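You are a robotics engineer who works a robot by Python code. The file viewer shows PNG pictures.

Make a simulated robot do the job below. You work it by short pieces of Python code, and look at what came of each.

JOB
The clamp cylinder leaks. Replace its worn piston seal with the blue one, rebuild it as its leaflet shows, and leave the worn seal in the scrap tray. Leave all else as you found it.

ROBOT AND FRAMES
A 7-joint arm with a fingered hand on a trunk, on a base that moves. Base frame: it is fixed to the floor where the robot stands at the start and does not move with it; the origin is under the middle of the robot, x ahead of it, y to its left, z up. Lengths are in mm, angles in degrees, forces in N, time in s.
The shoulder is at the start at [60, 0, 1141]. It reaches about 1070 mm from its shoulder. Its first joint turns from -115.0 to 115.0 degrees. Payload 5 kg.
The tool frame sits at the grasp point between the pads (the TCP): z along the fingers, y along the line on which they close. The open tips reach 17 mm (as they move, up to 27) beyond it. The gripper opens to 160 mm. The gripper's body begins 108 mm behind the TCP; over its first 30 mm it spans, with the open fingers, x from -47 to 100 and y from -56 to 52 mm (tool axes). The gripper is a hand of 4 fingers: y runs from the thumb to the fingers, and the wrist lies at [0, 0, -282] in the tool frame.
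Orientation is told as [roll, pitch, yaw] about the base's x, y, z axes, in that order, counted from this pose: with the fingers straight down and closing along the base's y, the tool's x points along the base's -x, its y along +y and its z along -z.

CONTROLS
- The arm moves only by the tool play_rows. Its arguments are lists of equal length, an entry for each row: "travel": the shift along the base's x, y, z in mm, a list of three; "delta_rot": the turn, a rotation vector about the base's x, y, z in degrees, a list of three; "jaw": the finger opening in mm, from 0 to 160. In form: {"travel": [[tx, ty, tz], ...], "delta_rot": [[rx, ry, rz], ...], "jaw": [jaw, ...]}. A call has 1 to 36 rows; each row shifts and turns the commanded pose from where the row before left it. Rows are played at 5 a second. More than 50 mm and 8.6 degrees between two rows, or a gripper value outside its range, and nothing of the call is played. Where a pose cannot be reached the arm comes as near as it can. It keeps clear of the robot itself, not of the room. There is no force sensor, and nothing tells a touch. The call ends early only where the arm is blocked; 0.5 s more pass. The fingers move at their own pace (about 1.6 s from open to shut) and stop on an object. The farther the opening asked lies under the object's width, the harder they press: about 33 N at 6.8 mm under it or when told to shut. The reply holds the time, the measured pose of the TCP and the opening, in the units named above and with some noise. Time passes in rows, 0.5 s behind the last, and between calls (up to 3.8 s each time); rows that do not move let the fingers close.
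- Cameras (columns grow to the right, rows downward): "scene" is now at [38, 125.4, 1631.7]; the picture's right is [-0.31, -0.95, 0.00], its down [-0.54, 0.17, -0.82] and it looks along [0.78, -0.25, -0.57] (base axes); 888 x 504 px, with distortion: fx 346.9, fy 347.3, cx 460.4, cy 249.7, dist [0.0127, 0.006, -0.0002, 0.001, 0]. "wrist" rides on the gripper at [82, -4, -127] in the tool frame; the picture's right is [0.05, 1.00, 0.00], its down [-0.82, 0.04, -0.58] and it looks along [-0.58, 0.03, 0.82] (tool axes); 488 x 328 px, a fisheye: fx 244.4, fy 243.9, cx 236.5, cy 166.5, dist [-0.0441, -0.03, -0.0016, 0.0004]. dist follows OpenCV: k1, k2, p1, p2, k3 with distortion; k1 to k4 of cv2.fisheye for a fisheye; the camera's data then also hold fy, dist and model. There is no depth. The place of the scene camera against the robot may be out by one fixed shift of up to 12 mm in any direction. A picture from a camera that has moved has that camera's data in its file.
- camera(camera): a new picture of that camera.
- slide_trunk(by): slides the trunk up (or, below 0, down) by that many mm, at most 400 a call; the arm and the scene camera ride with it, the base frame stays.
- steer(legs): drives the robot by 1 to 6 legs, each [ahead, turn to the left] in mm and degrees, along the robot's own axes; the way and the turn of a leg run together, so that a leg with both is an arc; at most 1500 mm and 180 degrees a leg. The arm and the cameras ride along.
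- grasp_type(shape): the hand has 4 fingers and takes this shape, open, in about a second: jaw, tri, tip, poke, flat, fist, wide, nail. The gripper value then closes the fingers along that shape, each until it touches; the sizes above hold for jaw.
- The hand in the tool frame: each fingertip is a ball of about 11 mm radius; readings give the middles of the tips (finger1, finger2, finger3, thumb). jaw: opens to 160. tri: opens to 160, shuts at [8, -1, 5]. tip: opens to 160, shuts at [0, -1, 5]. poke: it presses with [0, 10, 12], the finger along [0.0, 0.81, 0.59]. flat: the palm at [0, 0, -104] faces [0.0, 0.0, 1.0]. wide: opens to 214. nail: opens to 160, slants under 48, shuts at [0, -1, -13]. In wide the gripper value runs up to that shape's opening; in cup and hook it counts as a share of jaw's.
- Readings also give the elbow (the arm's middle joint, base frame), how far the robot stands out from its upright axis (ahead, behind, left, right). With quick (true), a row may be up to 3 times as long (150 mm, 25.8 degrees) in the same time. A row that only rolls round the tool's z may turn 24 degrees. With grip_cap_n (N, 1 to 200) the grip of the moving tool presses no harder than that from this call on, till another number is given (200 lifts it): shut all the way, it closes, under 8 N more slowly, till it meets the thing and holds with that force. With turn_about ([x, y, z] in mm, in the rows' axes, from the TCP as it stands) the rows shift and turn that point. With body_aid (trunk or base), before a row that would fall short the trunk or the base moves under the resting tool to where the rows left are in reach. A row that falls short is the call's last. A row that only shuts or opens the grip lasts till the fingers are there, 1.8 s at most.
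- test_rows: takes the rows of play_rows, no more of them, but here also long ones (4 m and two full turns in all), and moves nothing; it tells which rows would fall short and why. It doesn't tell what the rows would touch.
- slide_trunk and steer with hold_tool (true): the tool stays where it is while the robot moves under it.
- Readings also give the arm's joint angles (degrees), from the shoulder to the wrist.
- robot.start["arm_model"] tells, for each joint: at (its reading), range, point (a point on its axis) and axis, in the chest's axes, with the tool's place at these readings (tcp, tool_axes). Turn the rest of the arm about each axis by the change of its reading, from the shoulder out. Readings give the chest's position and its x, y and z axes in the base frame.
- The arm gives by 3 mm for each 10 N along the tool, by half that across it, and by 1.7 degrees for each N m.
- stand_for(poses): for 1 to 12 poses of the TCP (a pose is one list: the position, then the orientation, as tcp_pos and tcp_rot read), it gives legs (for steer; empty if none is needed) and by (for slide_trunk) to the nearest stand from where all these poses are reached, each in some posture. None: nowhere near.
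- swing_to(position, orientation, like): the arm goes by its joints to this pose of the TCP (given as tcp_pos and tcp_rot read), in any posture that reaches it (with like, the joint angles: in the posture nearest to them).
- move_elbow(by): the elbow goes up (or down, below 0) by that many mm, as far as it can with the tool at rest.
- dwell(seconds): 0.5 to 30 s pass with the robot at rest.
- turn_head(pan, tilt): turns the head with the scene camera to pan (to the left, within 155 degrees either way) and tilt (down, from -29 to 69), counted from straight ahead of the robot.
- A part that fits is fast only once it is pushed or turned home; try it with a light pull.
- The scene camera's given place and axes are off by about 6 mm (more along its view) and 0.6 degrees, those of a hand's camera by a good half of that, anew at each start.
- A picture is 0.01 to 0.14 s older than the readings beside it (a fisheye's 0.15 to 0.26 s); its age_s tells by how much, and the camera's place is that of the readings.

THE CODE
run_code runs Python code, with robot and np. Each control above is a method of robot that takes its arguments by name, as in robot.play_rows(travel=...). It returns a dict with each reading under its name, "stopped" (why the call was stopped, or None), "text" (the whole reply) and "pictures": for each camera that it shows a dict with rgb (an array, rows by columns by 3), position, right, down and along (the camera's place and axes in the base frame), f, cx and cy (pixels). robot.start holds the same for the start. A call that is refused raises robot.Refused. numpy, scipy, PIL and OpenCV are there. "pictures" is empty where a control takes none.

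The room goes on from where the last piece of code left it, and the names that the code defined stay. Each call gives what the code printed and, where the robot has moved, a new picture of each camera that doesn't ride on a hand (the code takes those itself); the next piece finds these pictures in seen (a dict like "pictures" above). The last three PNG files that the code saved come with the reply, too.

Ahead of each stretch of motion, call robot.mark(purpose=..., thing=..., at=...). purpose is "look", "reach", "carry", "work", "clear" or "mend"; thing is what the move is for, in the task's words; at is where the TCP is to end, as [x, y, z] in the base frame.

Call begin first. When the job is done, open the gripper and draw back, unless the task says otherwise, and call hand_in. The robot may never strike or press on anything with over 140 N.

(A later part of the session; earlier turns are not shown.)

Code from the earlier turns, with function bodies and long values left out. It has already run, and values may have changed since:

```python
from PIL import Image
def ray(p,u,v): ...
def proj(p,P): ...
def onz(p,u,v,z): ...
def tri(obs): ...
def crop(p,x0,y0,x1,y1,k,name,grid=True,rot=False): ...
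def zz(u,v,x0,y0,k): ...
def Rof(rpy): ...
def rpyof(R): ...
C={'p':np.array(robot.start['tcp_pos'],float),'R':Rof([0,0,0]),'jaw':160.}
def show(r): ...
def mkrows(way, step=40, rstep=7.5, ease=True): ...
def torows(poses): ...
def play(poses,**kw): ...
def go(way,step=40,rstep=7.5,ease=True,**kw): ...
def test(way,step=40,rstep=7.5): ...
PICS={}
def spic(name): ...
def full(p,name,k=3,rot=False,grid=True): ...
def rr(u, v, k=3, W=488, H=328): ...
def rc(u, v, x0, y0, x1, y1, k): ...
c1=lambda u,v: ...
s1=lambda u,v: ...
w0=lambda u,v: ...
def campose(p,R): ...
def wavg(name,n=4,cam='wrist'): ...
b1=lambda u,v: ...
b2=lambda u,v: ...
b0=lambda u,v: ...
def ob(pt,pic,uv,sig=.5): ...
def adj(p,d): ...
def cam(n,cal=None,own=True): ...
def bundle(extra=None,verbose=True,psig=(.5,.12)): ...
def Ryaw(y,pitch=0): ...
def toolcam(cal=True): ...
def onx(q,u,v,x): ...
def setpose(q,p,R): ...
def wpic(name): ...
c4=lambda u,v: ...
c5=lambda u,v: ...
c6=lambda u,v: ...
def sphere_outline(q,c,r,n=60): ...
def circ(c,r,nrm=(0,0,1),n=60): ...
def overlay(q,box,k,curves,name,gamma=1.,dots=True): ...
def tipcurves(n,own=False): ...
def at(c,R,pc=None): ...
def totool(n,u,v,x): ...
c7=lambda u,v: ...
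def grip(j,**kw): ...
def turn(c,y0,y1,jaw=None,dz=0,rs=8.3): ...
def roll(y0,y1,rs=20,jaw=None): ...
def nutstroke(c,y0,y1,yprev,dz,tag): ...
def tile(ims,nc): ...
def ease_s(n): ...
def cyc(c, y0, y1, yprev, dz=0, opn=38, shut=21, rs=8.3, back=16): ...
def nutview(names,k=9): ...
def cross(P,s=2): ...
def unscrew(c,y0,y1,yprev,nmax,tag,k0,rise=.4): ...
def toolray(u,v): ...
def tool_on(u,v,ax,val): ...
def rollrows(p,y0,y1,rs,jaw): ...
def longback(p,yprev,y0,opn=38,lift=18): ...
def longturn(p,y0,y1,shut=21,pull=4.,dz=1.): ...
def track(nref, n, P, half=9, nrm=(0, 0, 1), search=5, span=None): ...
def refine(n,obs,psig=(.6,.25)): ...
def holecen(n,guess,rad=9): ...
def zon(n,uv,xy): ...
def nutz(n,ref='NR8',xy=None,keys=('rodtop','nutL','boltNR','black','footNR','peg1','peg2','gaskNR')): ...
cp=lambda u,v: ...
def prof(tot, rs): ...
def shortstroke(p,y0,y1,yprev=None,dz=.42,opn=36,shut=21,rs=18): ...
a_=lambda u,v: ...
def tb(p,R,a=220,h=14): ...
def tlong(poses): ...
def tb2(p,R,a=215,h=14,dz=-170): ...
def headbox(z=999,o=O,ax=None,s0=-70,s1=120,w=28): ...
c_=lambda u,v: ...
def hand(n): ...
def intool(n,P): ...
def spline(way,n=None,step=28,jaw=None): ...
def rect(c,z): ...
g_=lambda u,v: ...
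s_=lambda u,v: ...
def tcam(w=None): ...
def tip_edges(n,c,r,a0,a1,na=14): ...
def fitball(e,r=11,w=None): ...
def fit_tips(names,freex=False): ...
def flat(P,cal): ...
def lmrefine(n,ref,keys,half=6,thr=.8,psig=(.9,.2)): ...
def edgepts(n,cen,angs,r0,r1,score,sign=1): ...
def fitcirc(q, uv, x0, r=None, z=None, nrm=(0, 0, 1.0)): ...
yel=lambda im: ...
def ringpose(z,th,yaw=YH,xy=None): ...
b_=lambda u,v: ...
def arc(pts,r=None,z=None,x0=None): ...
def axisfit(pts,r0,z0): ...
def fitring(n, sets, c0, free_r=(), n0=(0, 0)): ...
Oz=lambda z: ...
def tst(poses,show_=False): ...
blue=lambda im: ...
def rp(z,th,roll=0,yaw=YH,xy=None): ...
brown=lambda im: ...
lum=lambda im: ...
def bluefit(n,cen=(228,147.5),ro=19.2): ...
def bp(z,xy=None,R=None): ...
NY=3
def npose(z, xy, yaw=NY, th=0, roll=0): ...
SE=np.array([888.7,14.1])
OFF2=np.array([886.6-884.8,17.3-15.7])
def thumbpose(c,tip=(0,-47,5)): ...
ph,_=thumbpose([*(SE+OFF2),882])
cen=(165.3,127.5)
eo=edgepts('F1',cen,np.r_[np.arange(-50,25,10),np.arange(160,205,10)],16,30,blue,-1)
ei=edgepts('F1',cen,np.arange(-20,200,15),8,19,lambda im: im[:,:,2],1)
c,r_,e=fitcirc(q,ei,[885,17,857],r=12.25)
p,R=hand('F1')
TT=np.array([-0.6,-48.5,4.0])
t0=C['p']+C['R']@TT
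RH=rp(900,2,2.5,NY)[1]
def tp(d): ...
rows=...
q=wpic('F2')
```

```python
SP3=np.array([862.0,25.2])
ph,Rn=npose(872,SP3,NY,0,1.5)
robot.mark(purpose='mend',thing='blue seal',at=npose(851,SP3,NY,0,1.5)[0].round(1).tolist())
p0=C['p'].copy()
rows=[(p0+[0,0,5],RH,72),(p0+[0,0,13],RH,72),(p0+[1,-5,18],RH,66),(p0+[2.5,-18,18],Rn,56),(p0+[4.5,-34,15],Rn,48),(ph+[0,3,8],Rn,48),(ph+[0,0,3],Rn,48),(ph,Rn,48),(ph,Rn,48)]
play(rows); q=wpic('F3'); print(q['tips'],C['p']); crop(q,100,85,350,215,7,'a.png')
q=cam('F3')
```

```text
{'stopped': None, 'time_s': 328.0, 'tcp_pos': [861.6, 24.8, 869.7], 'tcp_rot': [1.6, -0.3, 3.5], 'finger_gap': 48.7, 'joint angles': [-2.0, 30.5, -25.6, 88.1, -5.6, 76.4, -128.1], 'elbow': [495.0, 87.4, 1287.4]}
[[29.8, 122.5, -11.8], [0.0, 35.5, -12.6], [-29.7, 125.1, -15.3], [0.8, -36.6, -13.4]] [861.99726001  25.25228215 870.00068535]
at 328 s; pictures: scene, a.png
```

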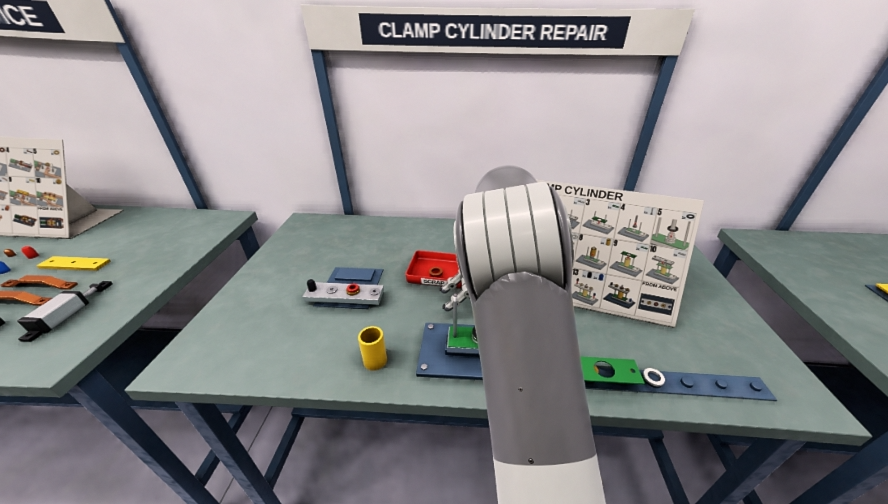

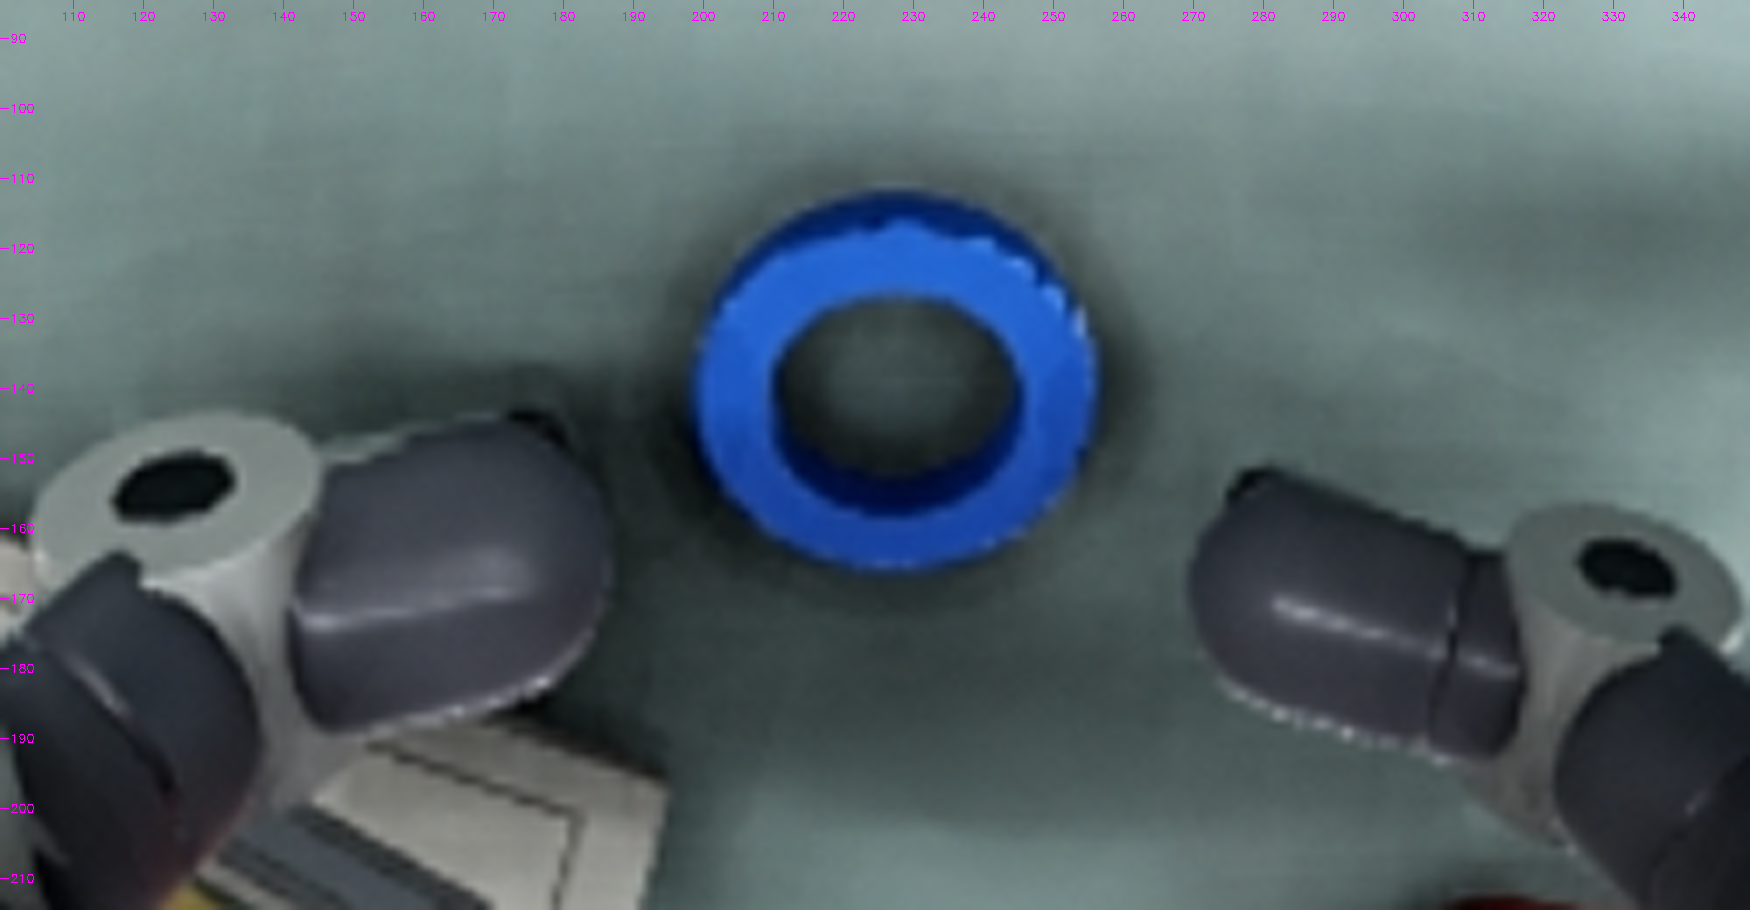

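```python
cen=(227.5,141.5)
eo=edgepts('F3',cen,np.arange(170,375,10),18,34,blue,-1)
ei=edgepts('F3',cen,np.arange(0,360,15),9,22,lambda im: im[:,:,2],1)
for ro in (19,19.2):
    c,r_,e=fitcirc(q,eo,[861,25,857],r=ro); print(c,e,fitcirc(q,ei,[861,25,12],z=c[2]),intool('F3',c).round(1))
for xx in (4,6,8,10): print(xx,tool_on(177,143.5,0,xx).round(1),tool_on(180.5,147,0,xx).round(1),tool_on(279,151.5,0,xx).round(1),tool_on(275,155,0,xx).round(1))
print('balls',tool_on(187,165,0,0).round(1),tool_on(269.5,168,0,0).round(1))
crop(q,150,130,300,195,12,'a.png')
```

```text
[858.82  23.7  858.09] 0.13 (array([859.18,  23.81, 858.09]), 12.25, np.float64(0.16)) [ 2.9 -1.3 11.6]
[859.68  23.79 856.62] 0.13 (array([860.04,  23.9 , 856.62]), 12.38, np.float64(0.16)) [ 2.  -1.3 13. ]
4 [  4.  -34.1   6.5] [  4.  -30.9   2.2] [ 4.  31.7  1.1] [ 4.  28.5 -3.3]
6 [  6.  -33.2   3.1] [  6.  -30.1  -1.1] [ 6.  30.9 -2.2] [ 6.  27.8 -6.4]
8 [  8.  -32.4  -0.3] [  8.  -29.4  -4.3] [ 8.  30.1 -5.4] [ 8.  27.  -9.6]
10 [ 10.  -31.6  -3.6] [ 10.  -28.6  -7.6] [10.  29.3 -8.7] [ 10.   26.3 -12.7]
balls [  0.  -24.7 -11.6] [  0.   24.5 -11.7]
at 328 s; pictures: a.png
```

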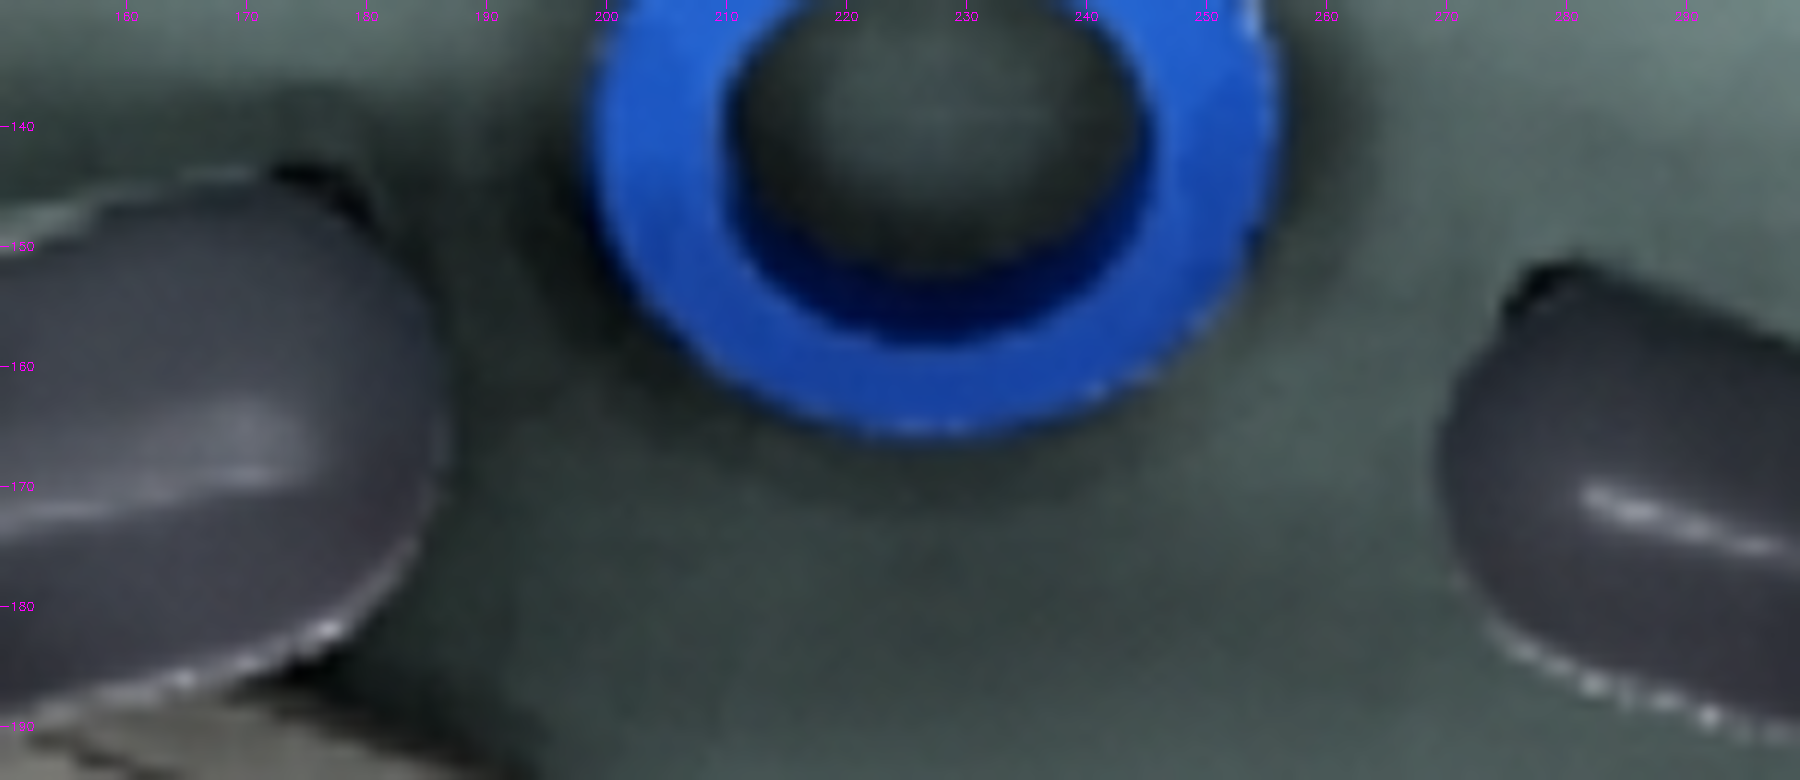

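```python
SP3=np.array([859.7,24.3])
rows=[(*npose(z,SP3,NY,0,1.0),48) for z in (865,858,853.5,851.2,851.2)]
play(rows); q=wpic('F4'); print(q['tips'],C['p']); crop(q,100,105,350,215,7,'a.png')
```

```text
{'stopped': None, 'time_s': 329.1, 'tcp_pos': [859.1, 24.5, 849.9], 'tcp_rot': [1.1, -0.2, 3.4], 'finger_gap': 48.7, 'joint angles': [-3.3, 31.9, -27.0, 89.8, -3.4, 73.3, -127.9], 'elbow': [501.1, 96.5, 1282.1]}
[[29.8, 122.5, -11.8], [0.0, 35.5, -12.6], [-30.5, 121.7, -13.3], [0.8, -36.6, -13.4]] [859.69817322  24.33485698 849.20030461]
at 329 s; pictures: scene, a.png
```

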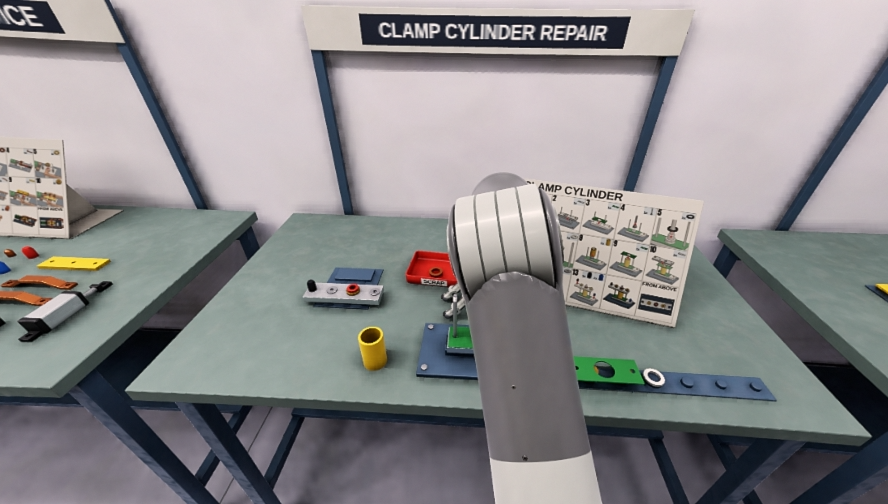

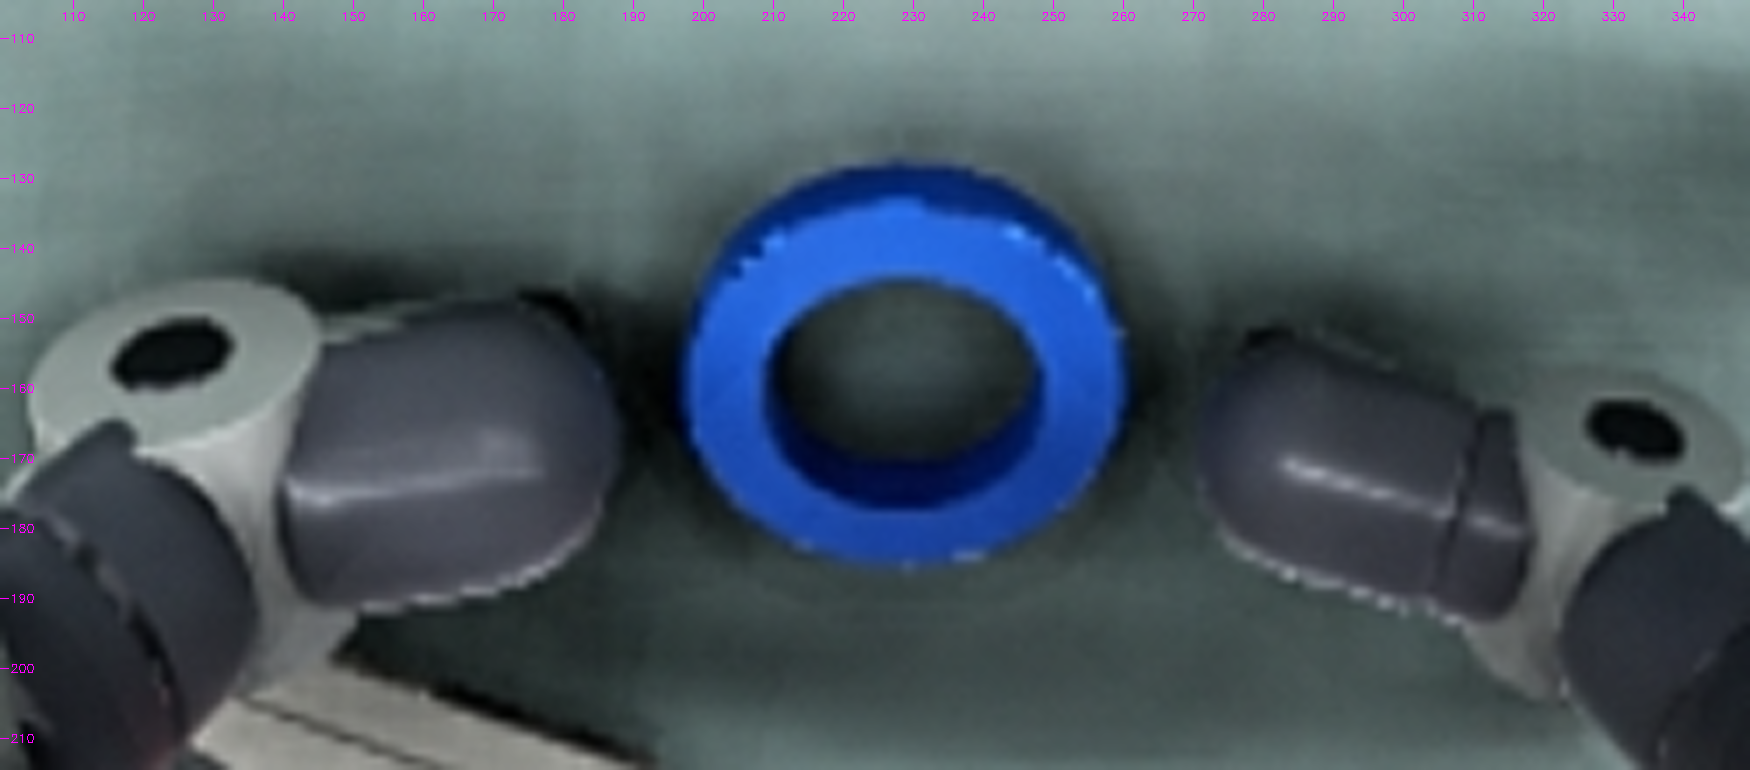

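```python
def blueflat(n,cen):
    q=cam(n)
    eo=edgepts(n,cen,np.arange(200,345,10),18,36,blue,-1)
    ei=edgepts(n,cen,np.arange(0,360,15),9,24,lambda im: im[:,:,2],1)
    p,R=hand(n)
    c,r_,e=fitcirc(q,eo,p+R@[0,0,0],r=19.1); c2,_,e2=fitcirc(q,ei,c,r=12.3); print(n,c,e,intool(n,c).round(1),c2,e2,intool(n,c2).round(1))
blueflat('F3',(227.5,141.5)); blueflat('F4',(228.7,160))
```

```text
F3 [860.11  23.82 856.21] 0.11 [ 1.6 -1.3 13.5] [859.47  23.84 857.59] 0.16 [ 2.2 -1.2 12.1]
F4 [858.25  24.24 856.9 ] 0.12 [ 0.8 -0.1 -7. ] [859.    24.4  856.55] 0.1 [ 0.1  0.  -6.7]
at 329 s; pictures: none, as the robot has not moved
```

```python
pn,Rn=npose(849.2,SP3,NY,0,1.0)
play([(pn,Rn,48),(pn,Rn,48)])
q=wpic('F5'); blueflat('F5',(228.7,162))
play([(pn,Rn,0),(pn+[0,0,8],Rn,0),(pn+[0,0,16],Rn,0),(pn+[0,0,24],Rn,0),(pn+[0,0,24],Rn,0)],grip_cap_n=5)
q=wpic('F6'); print(q['tips'])
ims=[overlay(cam(n),(150,115,310,205),10,[],None) for n in ('F5','F6')]
Image.fromarray(tile(ims,1)).save('a.png')
```

```text
{'stopped': None, 'time_s': 329.6, 'tcp_pos': [859.0, 23.6, 847.6], 'tcp_rot': [1.0, -0.3, 3.4], 'finger_gap': 48.4, 'joint angles': [-3.3, 31.9, -27.0, 89.9, -3.3, 73.0, -127.8], 'elbow': [503.7, 93.7, 1282.2]}
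F5 [858.83  23.35 856.09] 0.13 [ 0.1 -0.1 -8.5] [858.94  23.49 856.24] 0.18 [ 0.   0.  -8.6]
{'stopped': None, 'time_s': 331.9, 'tcp_pos': [859.4, 24.0, 872.0], 'tcp_rot': [1.0, -0.3, 3.4], 'finger_gap': 24.7, 'joint angles': [-3.3, 30.5, -27.1, 88.5, -5.4, 76.3, -128.2], 'elbow': [492.0, 93.1, 1286.7]}
[[30.5, 99.2, 1.8], [-0.2, 19.5, -14.0], [-30.6, 102.1, 0.9], [-0.1, -25.1, -13.9]]
at 332 s; pictures: scene, a.png
```

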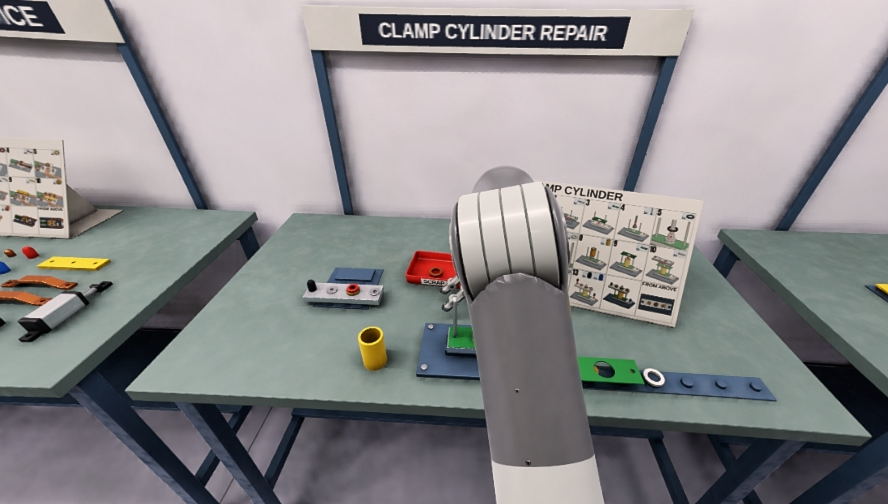

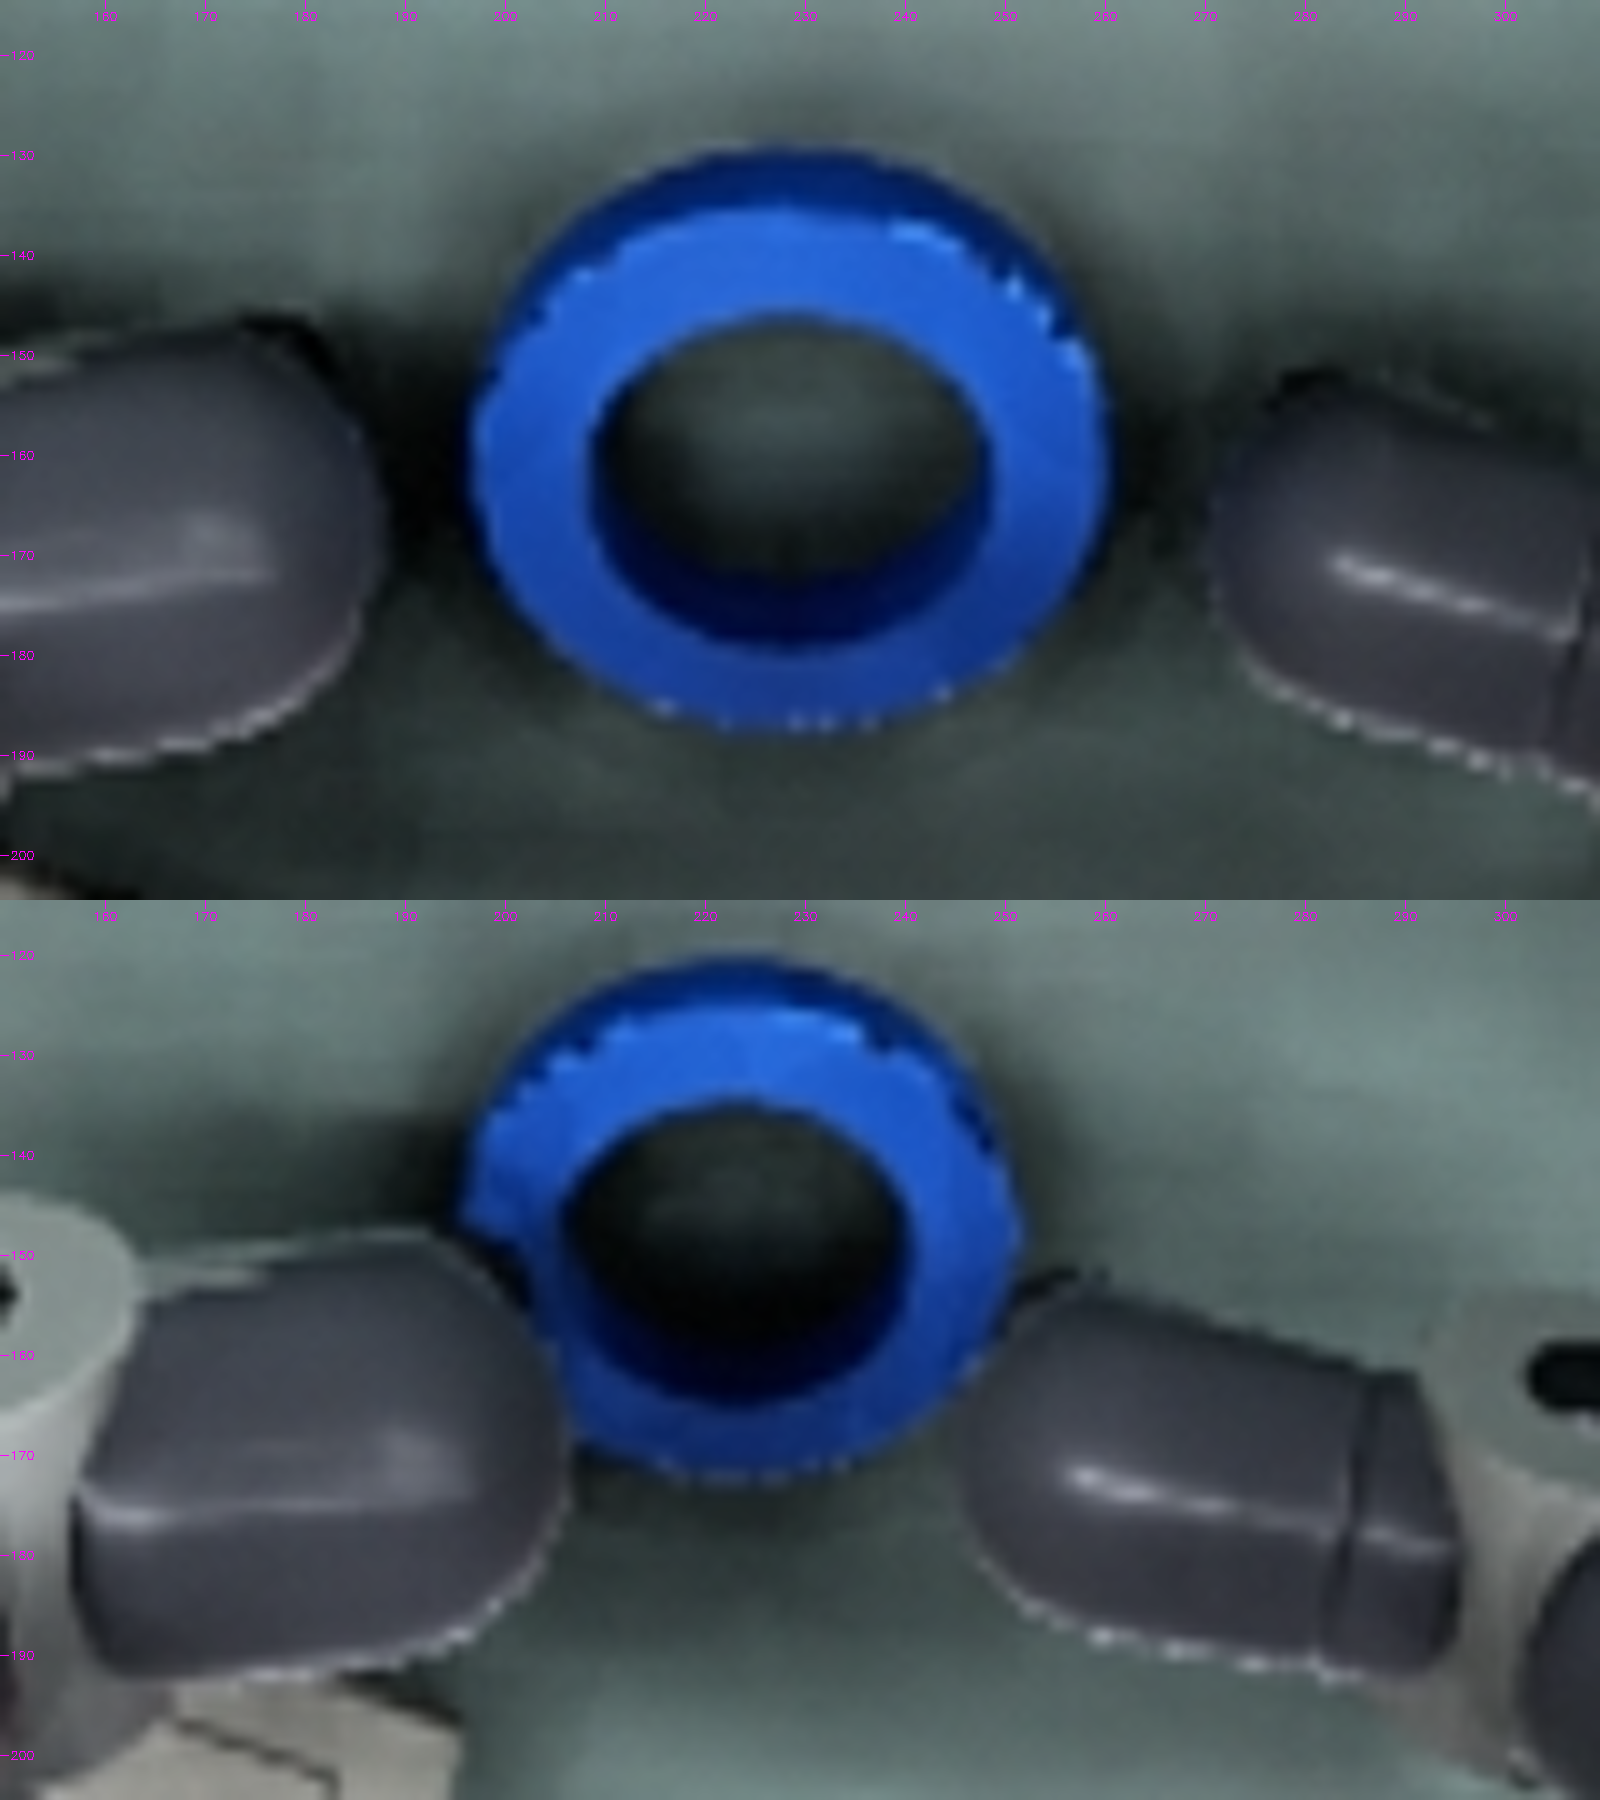

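```python
q=wpic('F7'); print(robot.camera(camera='wrist')['text'][:600]); full(q,'a.png',3)
for n,cen in (('F6',(223.5,149)),):
    ei=edgepts(n,cen,np.arange(0,360,15),9,24,lambda im: im[:,:,2],1); p,R=hand(n); c,_,e=fitcirc(cam(n),ei,p,r=12.3); print(c,e,intool(n,c).round(1))
```

```text
taken
[864.4   20.55 858.19] 0.46 [-4.7 -4.  13.8]
at 333 s; pictures: a.png
```

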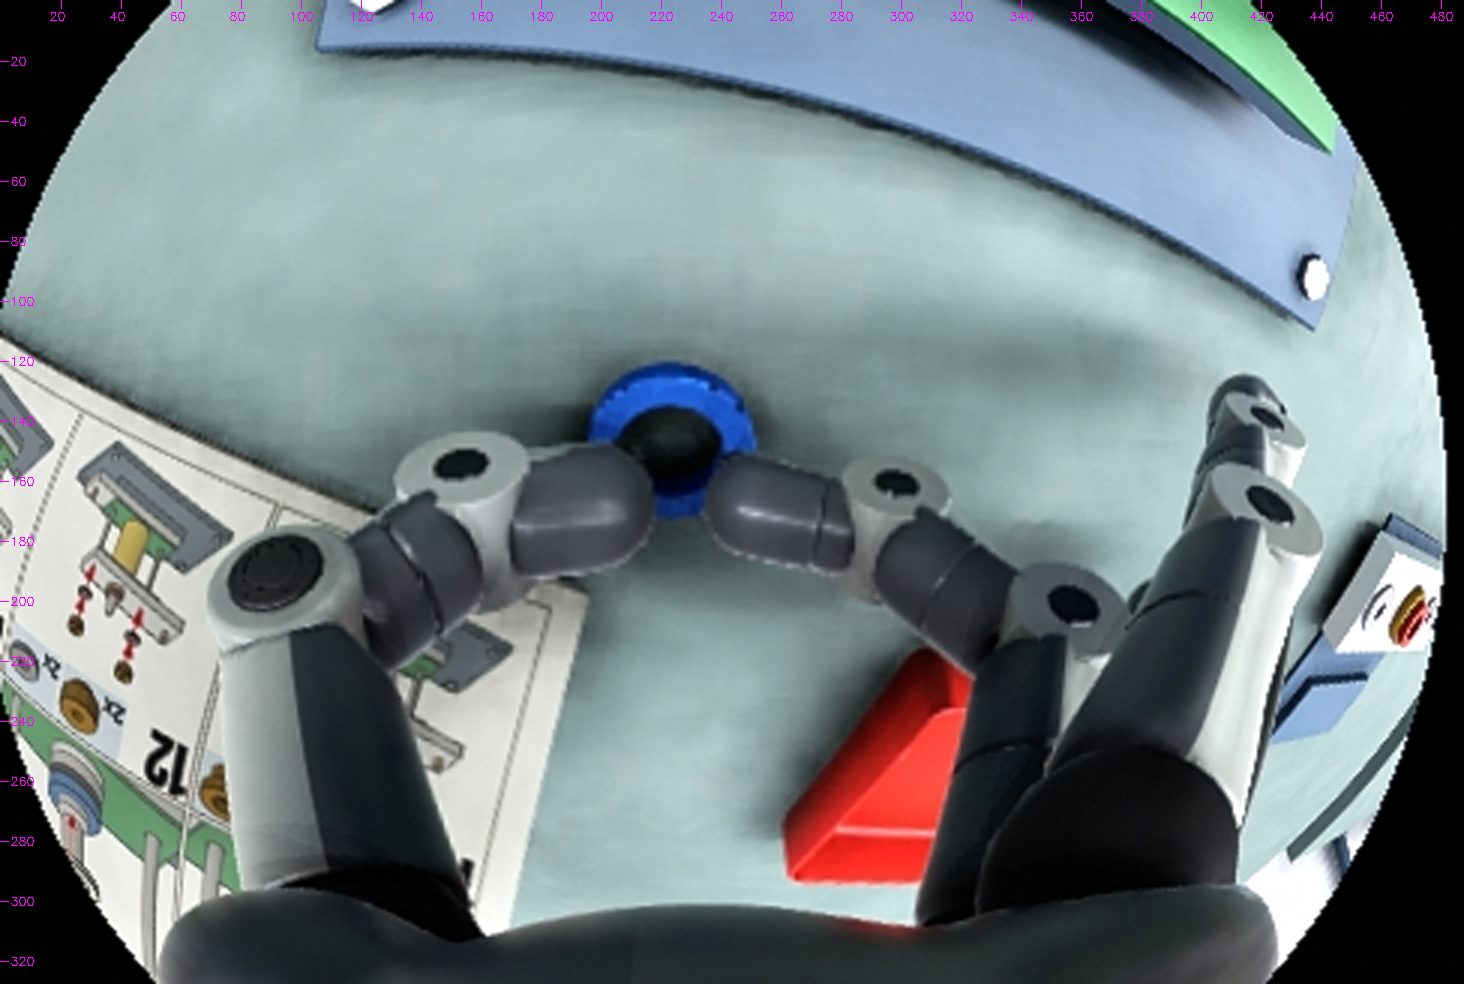

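```python
q=cam('F7'); cen=(223.5,149)
ei=edgepts('F7',cen,np.arange(15,170,12),9,20,lambda im: im[:,:,2],1)
eo=edgepts('F7',cen,np.arange(25,160,10),18,27,lambda im: im[:,:,1],-1)
print(fitcirc(q,ei,[864,20,12.3],z=856.7),fitcirc(q,eo,[864,20,19],z=856.7),fitcirc(q,ei,[864,20,857],r=12.3),hand('F7')[0],C['p'])
ei=edgepts('F6',cen,np.r_[np.arange(0,170,12),np.arange(240,320,12)],9,22,lambda im: im[:,:,2],1); print(fitcirc(cam('F6'),ei,[864,20,12.3],z=856.7))
im=overlay(q,(180,110,270,185),12,[circ([865.4,20.5,856.7],19.1),circ([865.4,20.5,856.7],12.3)],'a.png')
```

```text
(array([865.74,  20.56, 856.7 ]), 12.78, np.float64(0.13)) (array([863.99,  20.31, 856.7 ]), 18.37, np.float64(0.32)) (array([862.25,  20.39, 862.28]), 12.3, np.float64(0.13)) [859.4  24.  872. ] [859.69817322  24.33485698 871.20030461]
(array([865.39,  20.53, 856.7 ]), 12.53, np.float64(0.17))
at 333 s; pictures: a.png
```

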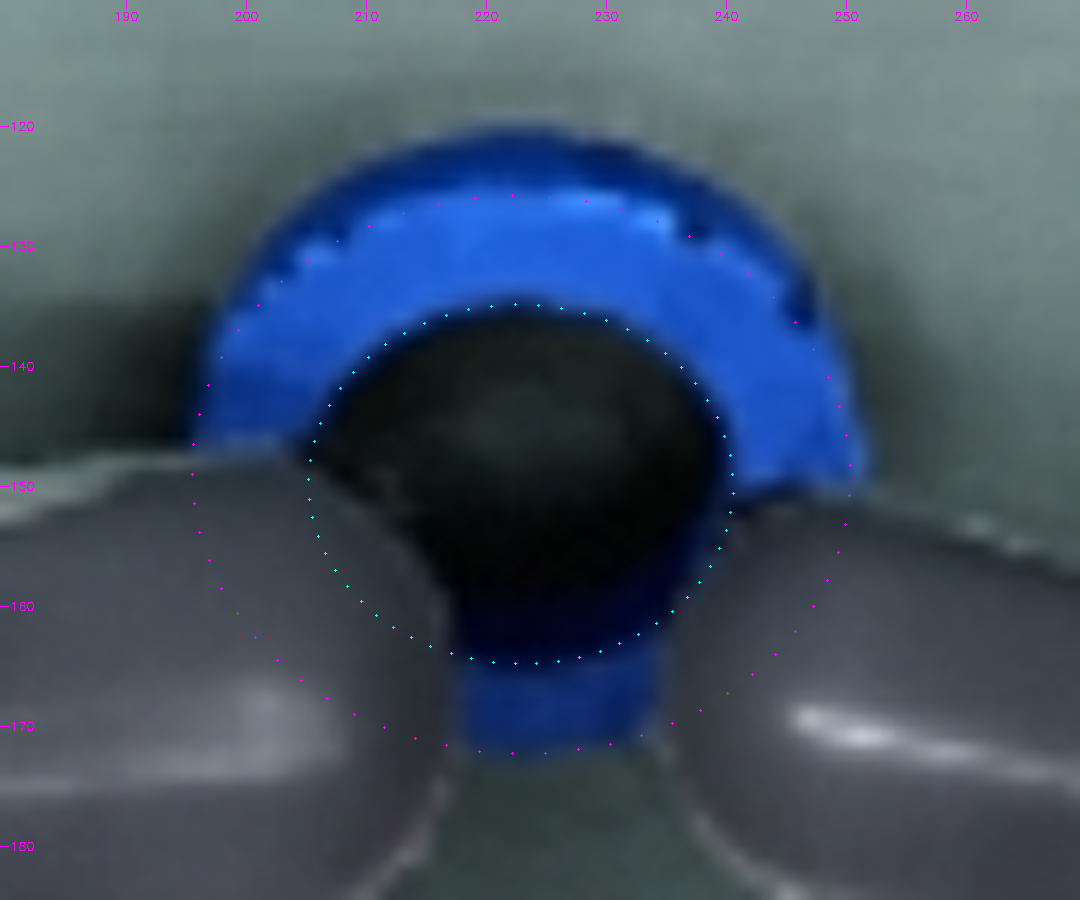

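```python
SP3=np.array([866.0,20.9])
pn,Rn=npose(849.2,SP3,NY,0,1.0)
robot.mark(purpose='mend',thing='blue seal',at=pn.round(1).tolist())
p0=C['p'].copy(); top=pn+[0,0,24]
rows=[(p0*.6+top*.4,Rn,48),(top,Rn,48),(top,Rn,48),(pn+[0,0,19],Rn,48),(pn+[0,0,14],Rn,48),(pn+[0,0,14],Rn,48)]
r=play(rows)
if r['finger_gap']>46:
    play([(pn+[0,0,d],Rn,48) for d in (8,3,0,0)])
    q=wpic('F8'); blueflat('F8',(228.7,162)); print(q['tips'])
    crop(q,150,115,310,205,10,'a.png')
```

```text
{'stopped': None, 'time_s': 334.1, 'tcp_pos': [864.8, 22.1, 861.2], 'tcp_rot': [1.0, -0.3, 3.4], 'finger_gap': 48.4, 'joint angles': [-2.4, 32.0, -26.6, 87.7, -4.6, 75.5, -128.5], 'elbow': [500.5, 90.6, 1279.7]}
{'stopped': None, 'time_s': 335.4, 'tcp_pos': [866.0, 22.0, 848.1], 'tcp_rot': [1.0, -0.4, 3.4], 'finger_gap': 48.5, 'joint angles': [-2.2, 32.7, -26.2, 88.5, -3.7, 73.6, -128.0], 'elbow': [507.1, 90.8, 1274.5]}
F8 [864.03  22.06 856.75] 0.07 [ 1.9  0.3 -8.7] [863.79  22.01 857.49] 0.16 [ 2.1  0.3 -9.4]
[[29.7, 123.9, -14.8], [0.0, 34.0, -12.5], [-30.2, 124.3, -14.8], [-0.6, -37.2, -14.3]]
at 335 s; pictures: scene, a.png
```

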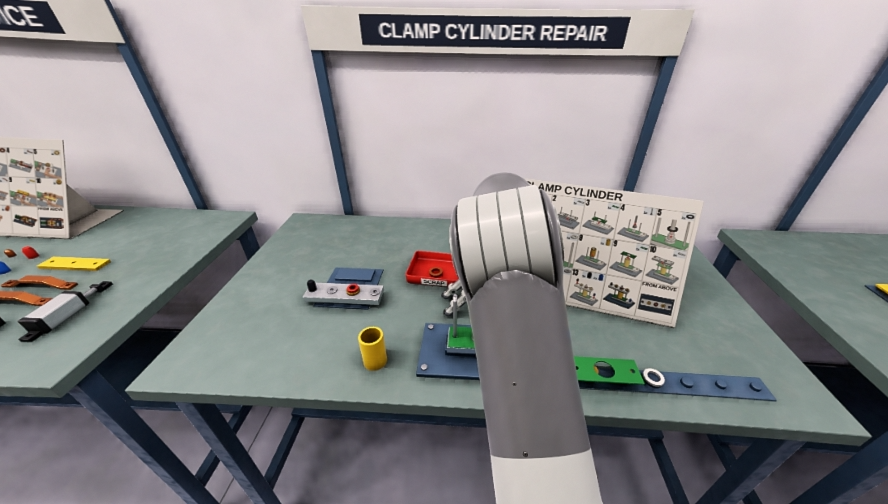

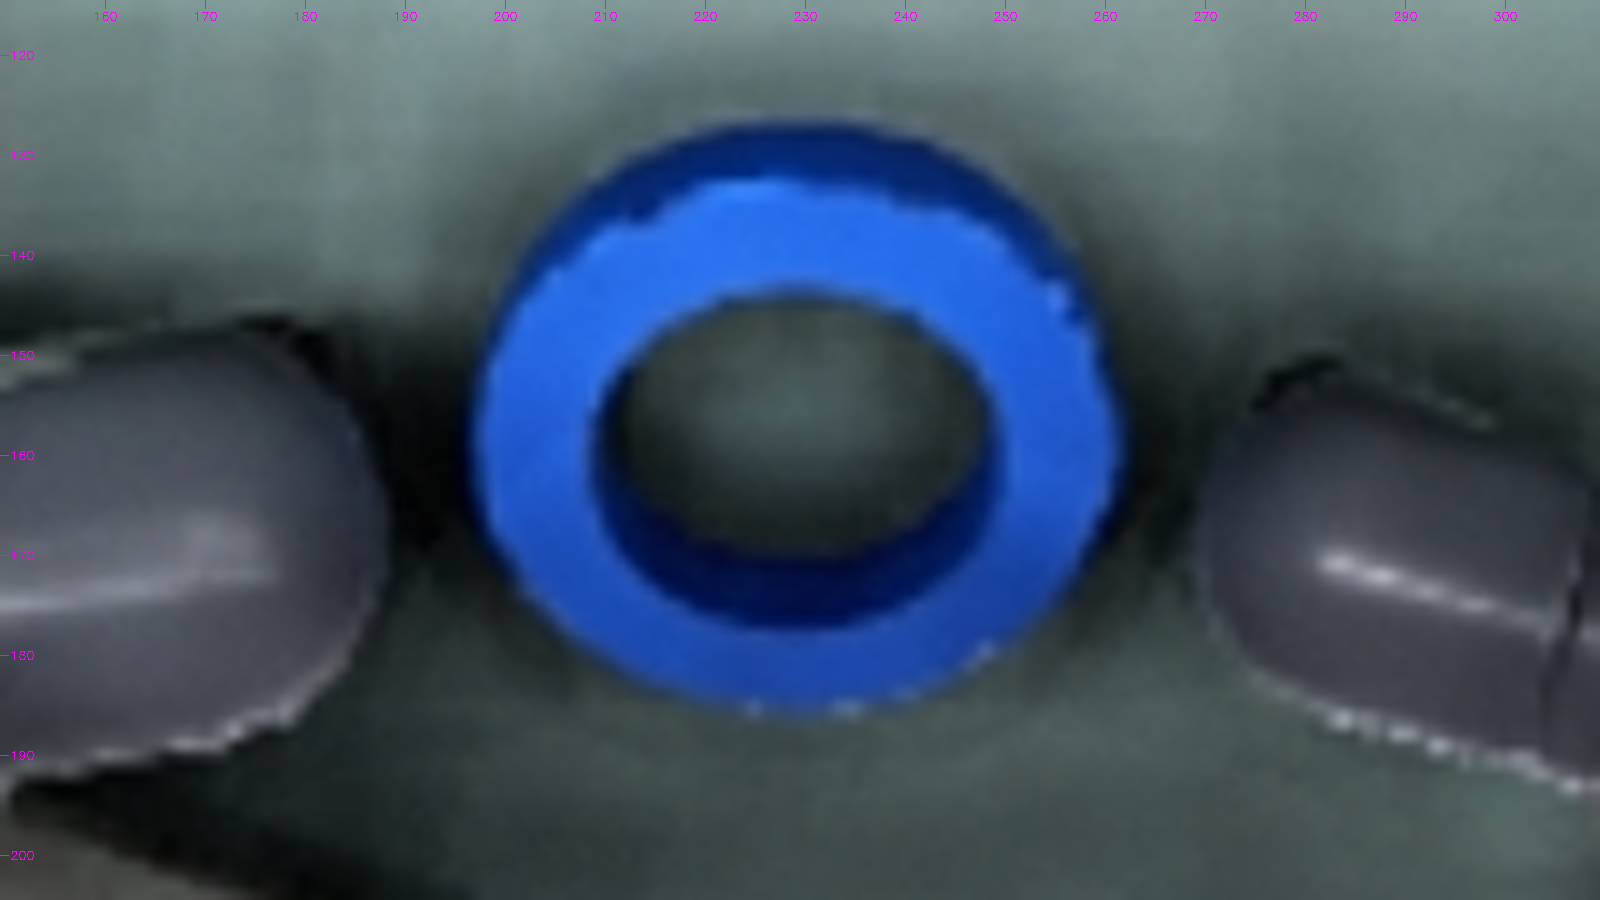

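```python
SP3=np.array([864.0,21.0])
pn1,Rn=npose(849.4,SP3,NY,0,1.0); pn,Rn=npose(847.8,SP3,NY,0,1.0)
play([(pn1,Rn,48),(pn,Rn,48),(pn,Rn,48)])
q=wpic('F9'); blueflat('F9',(228.7,162))
play([(pn,Rn,0)]+[(pn,Rn,0)]*5,grip_cap_n=5)
q=wpic('F10'); print(q['tips'])
ims=[overlay(cam(n),(150,115,310,205),10,[],None) for n in ('F9','F10')]
Image.fromarray(tile(ims,1)).save('a.png')
```

```text
{'stopped': None, 'time_s': 336.2, 'tcp_pos': [864.6, 20.3, 848.9], 'tcp_rot': [0.9, -0.4, 3.4], 'finger_gap': 48.6, 'joint angles': [-2.3, 32.4, -26.2, 88.9, -3.8, 73.3, -127.9], 'elbow': [505.2, 91.8, 1280.8]}
F9 [863.59  20.84 858.28] 0.09 [ 0.9  0.7 -9.4] [864.02  20.88 858.05] 0.22 [ 0.5  0.8 -9.1]
{'stopped': None, 'time_s': 337.9, 'tcp_pos': [862.9, 22.7, 848.5], 'tcp_rot': [1.4, -0.4, 3.3], 'finger_gap': 29.8, 'joint angles': [-2.0, 32.4, -26.0, 88.9, -3.4, 73.5, -128.2], 'elbow': [503.8, 89.4, 1281.0]}
[[29.7, 116.6, -6.9], [-0.4, 24.3, -12.6], [-29.3, 114.8, -6.7], [-0.2, -29.5, -14.3]]
at 338 s; pictures: scene, a.png
```

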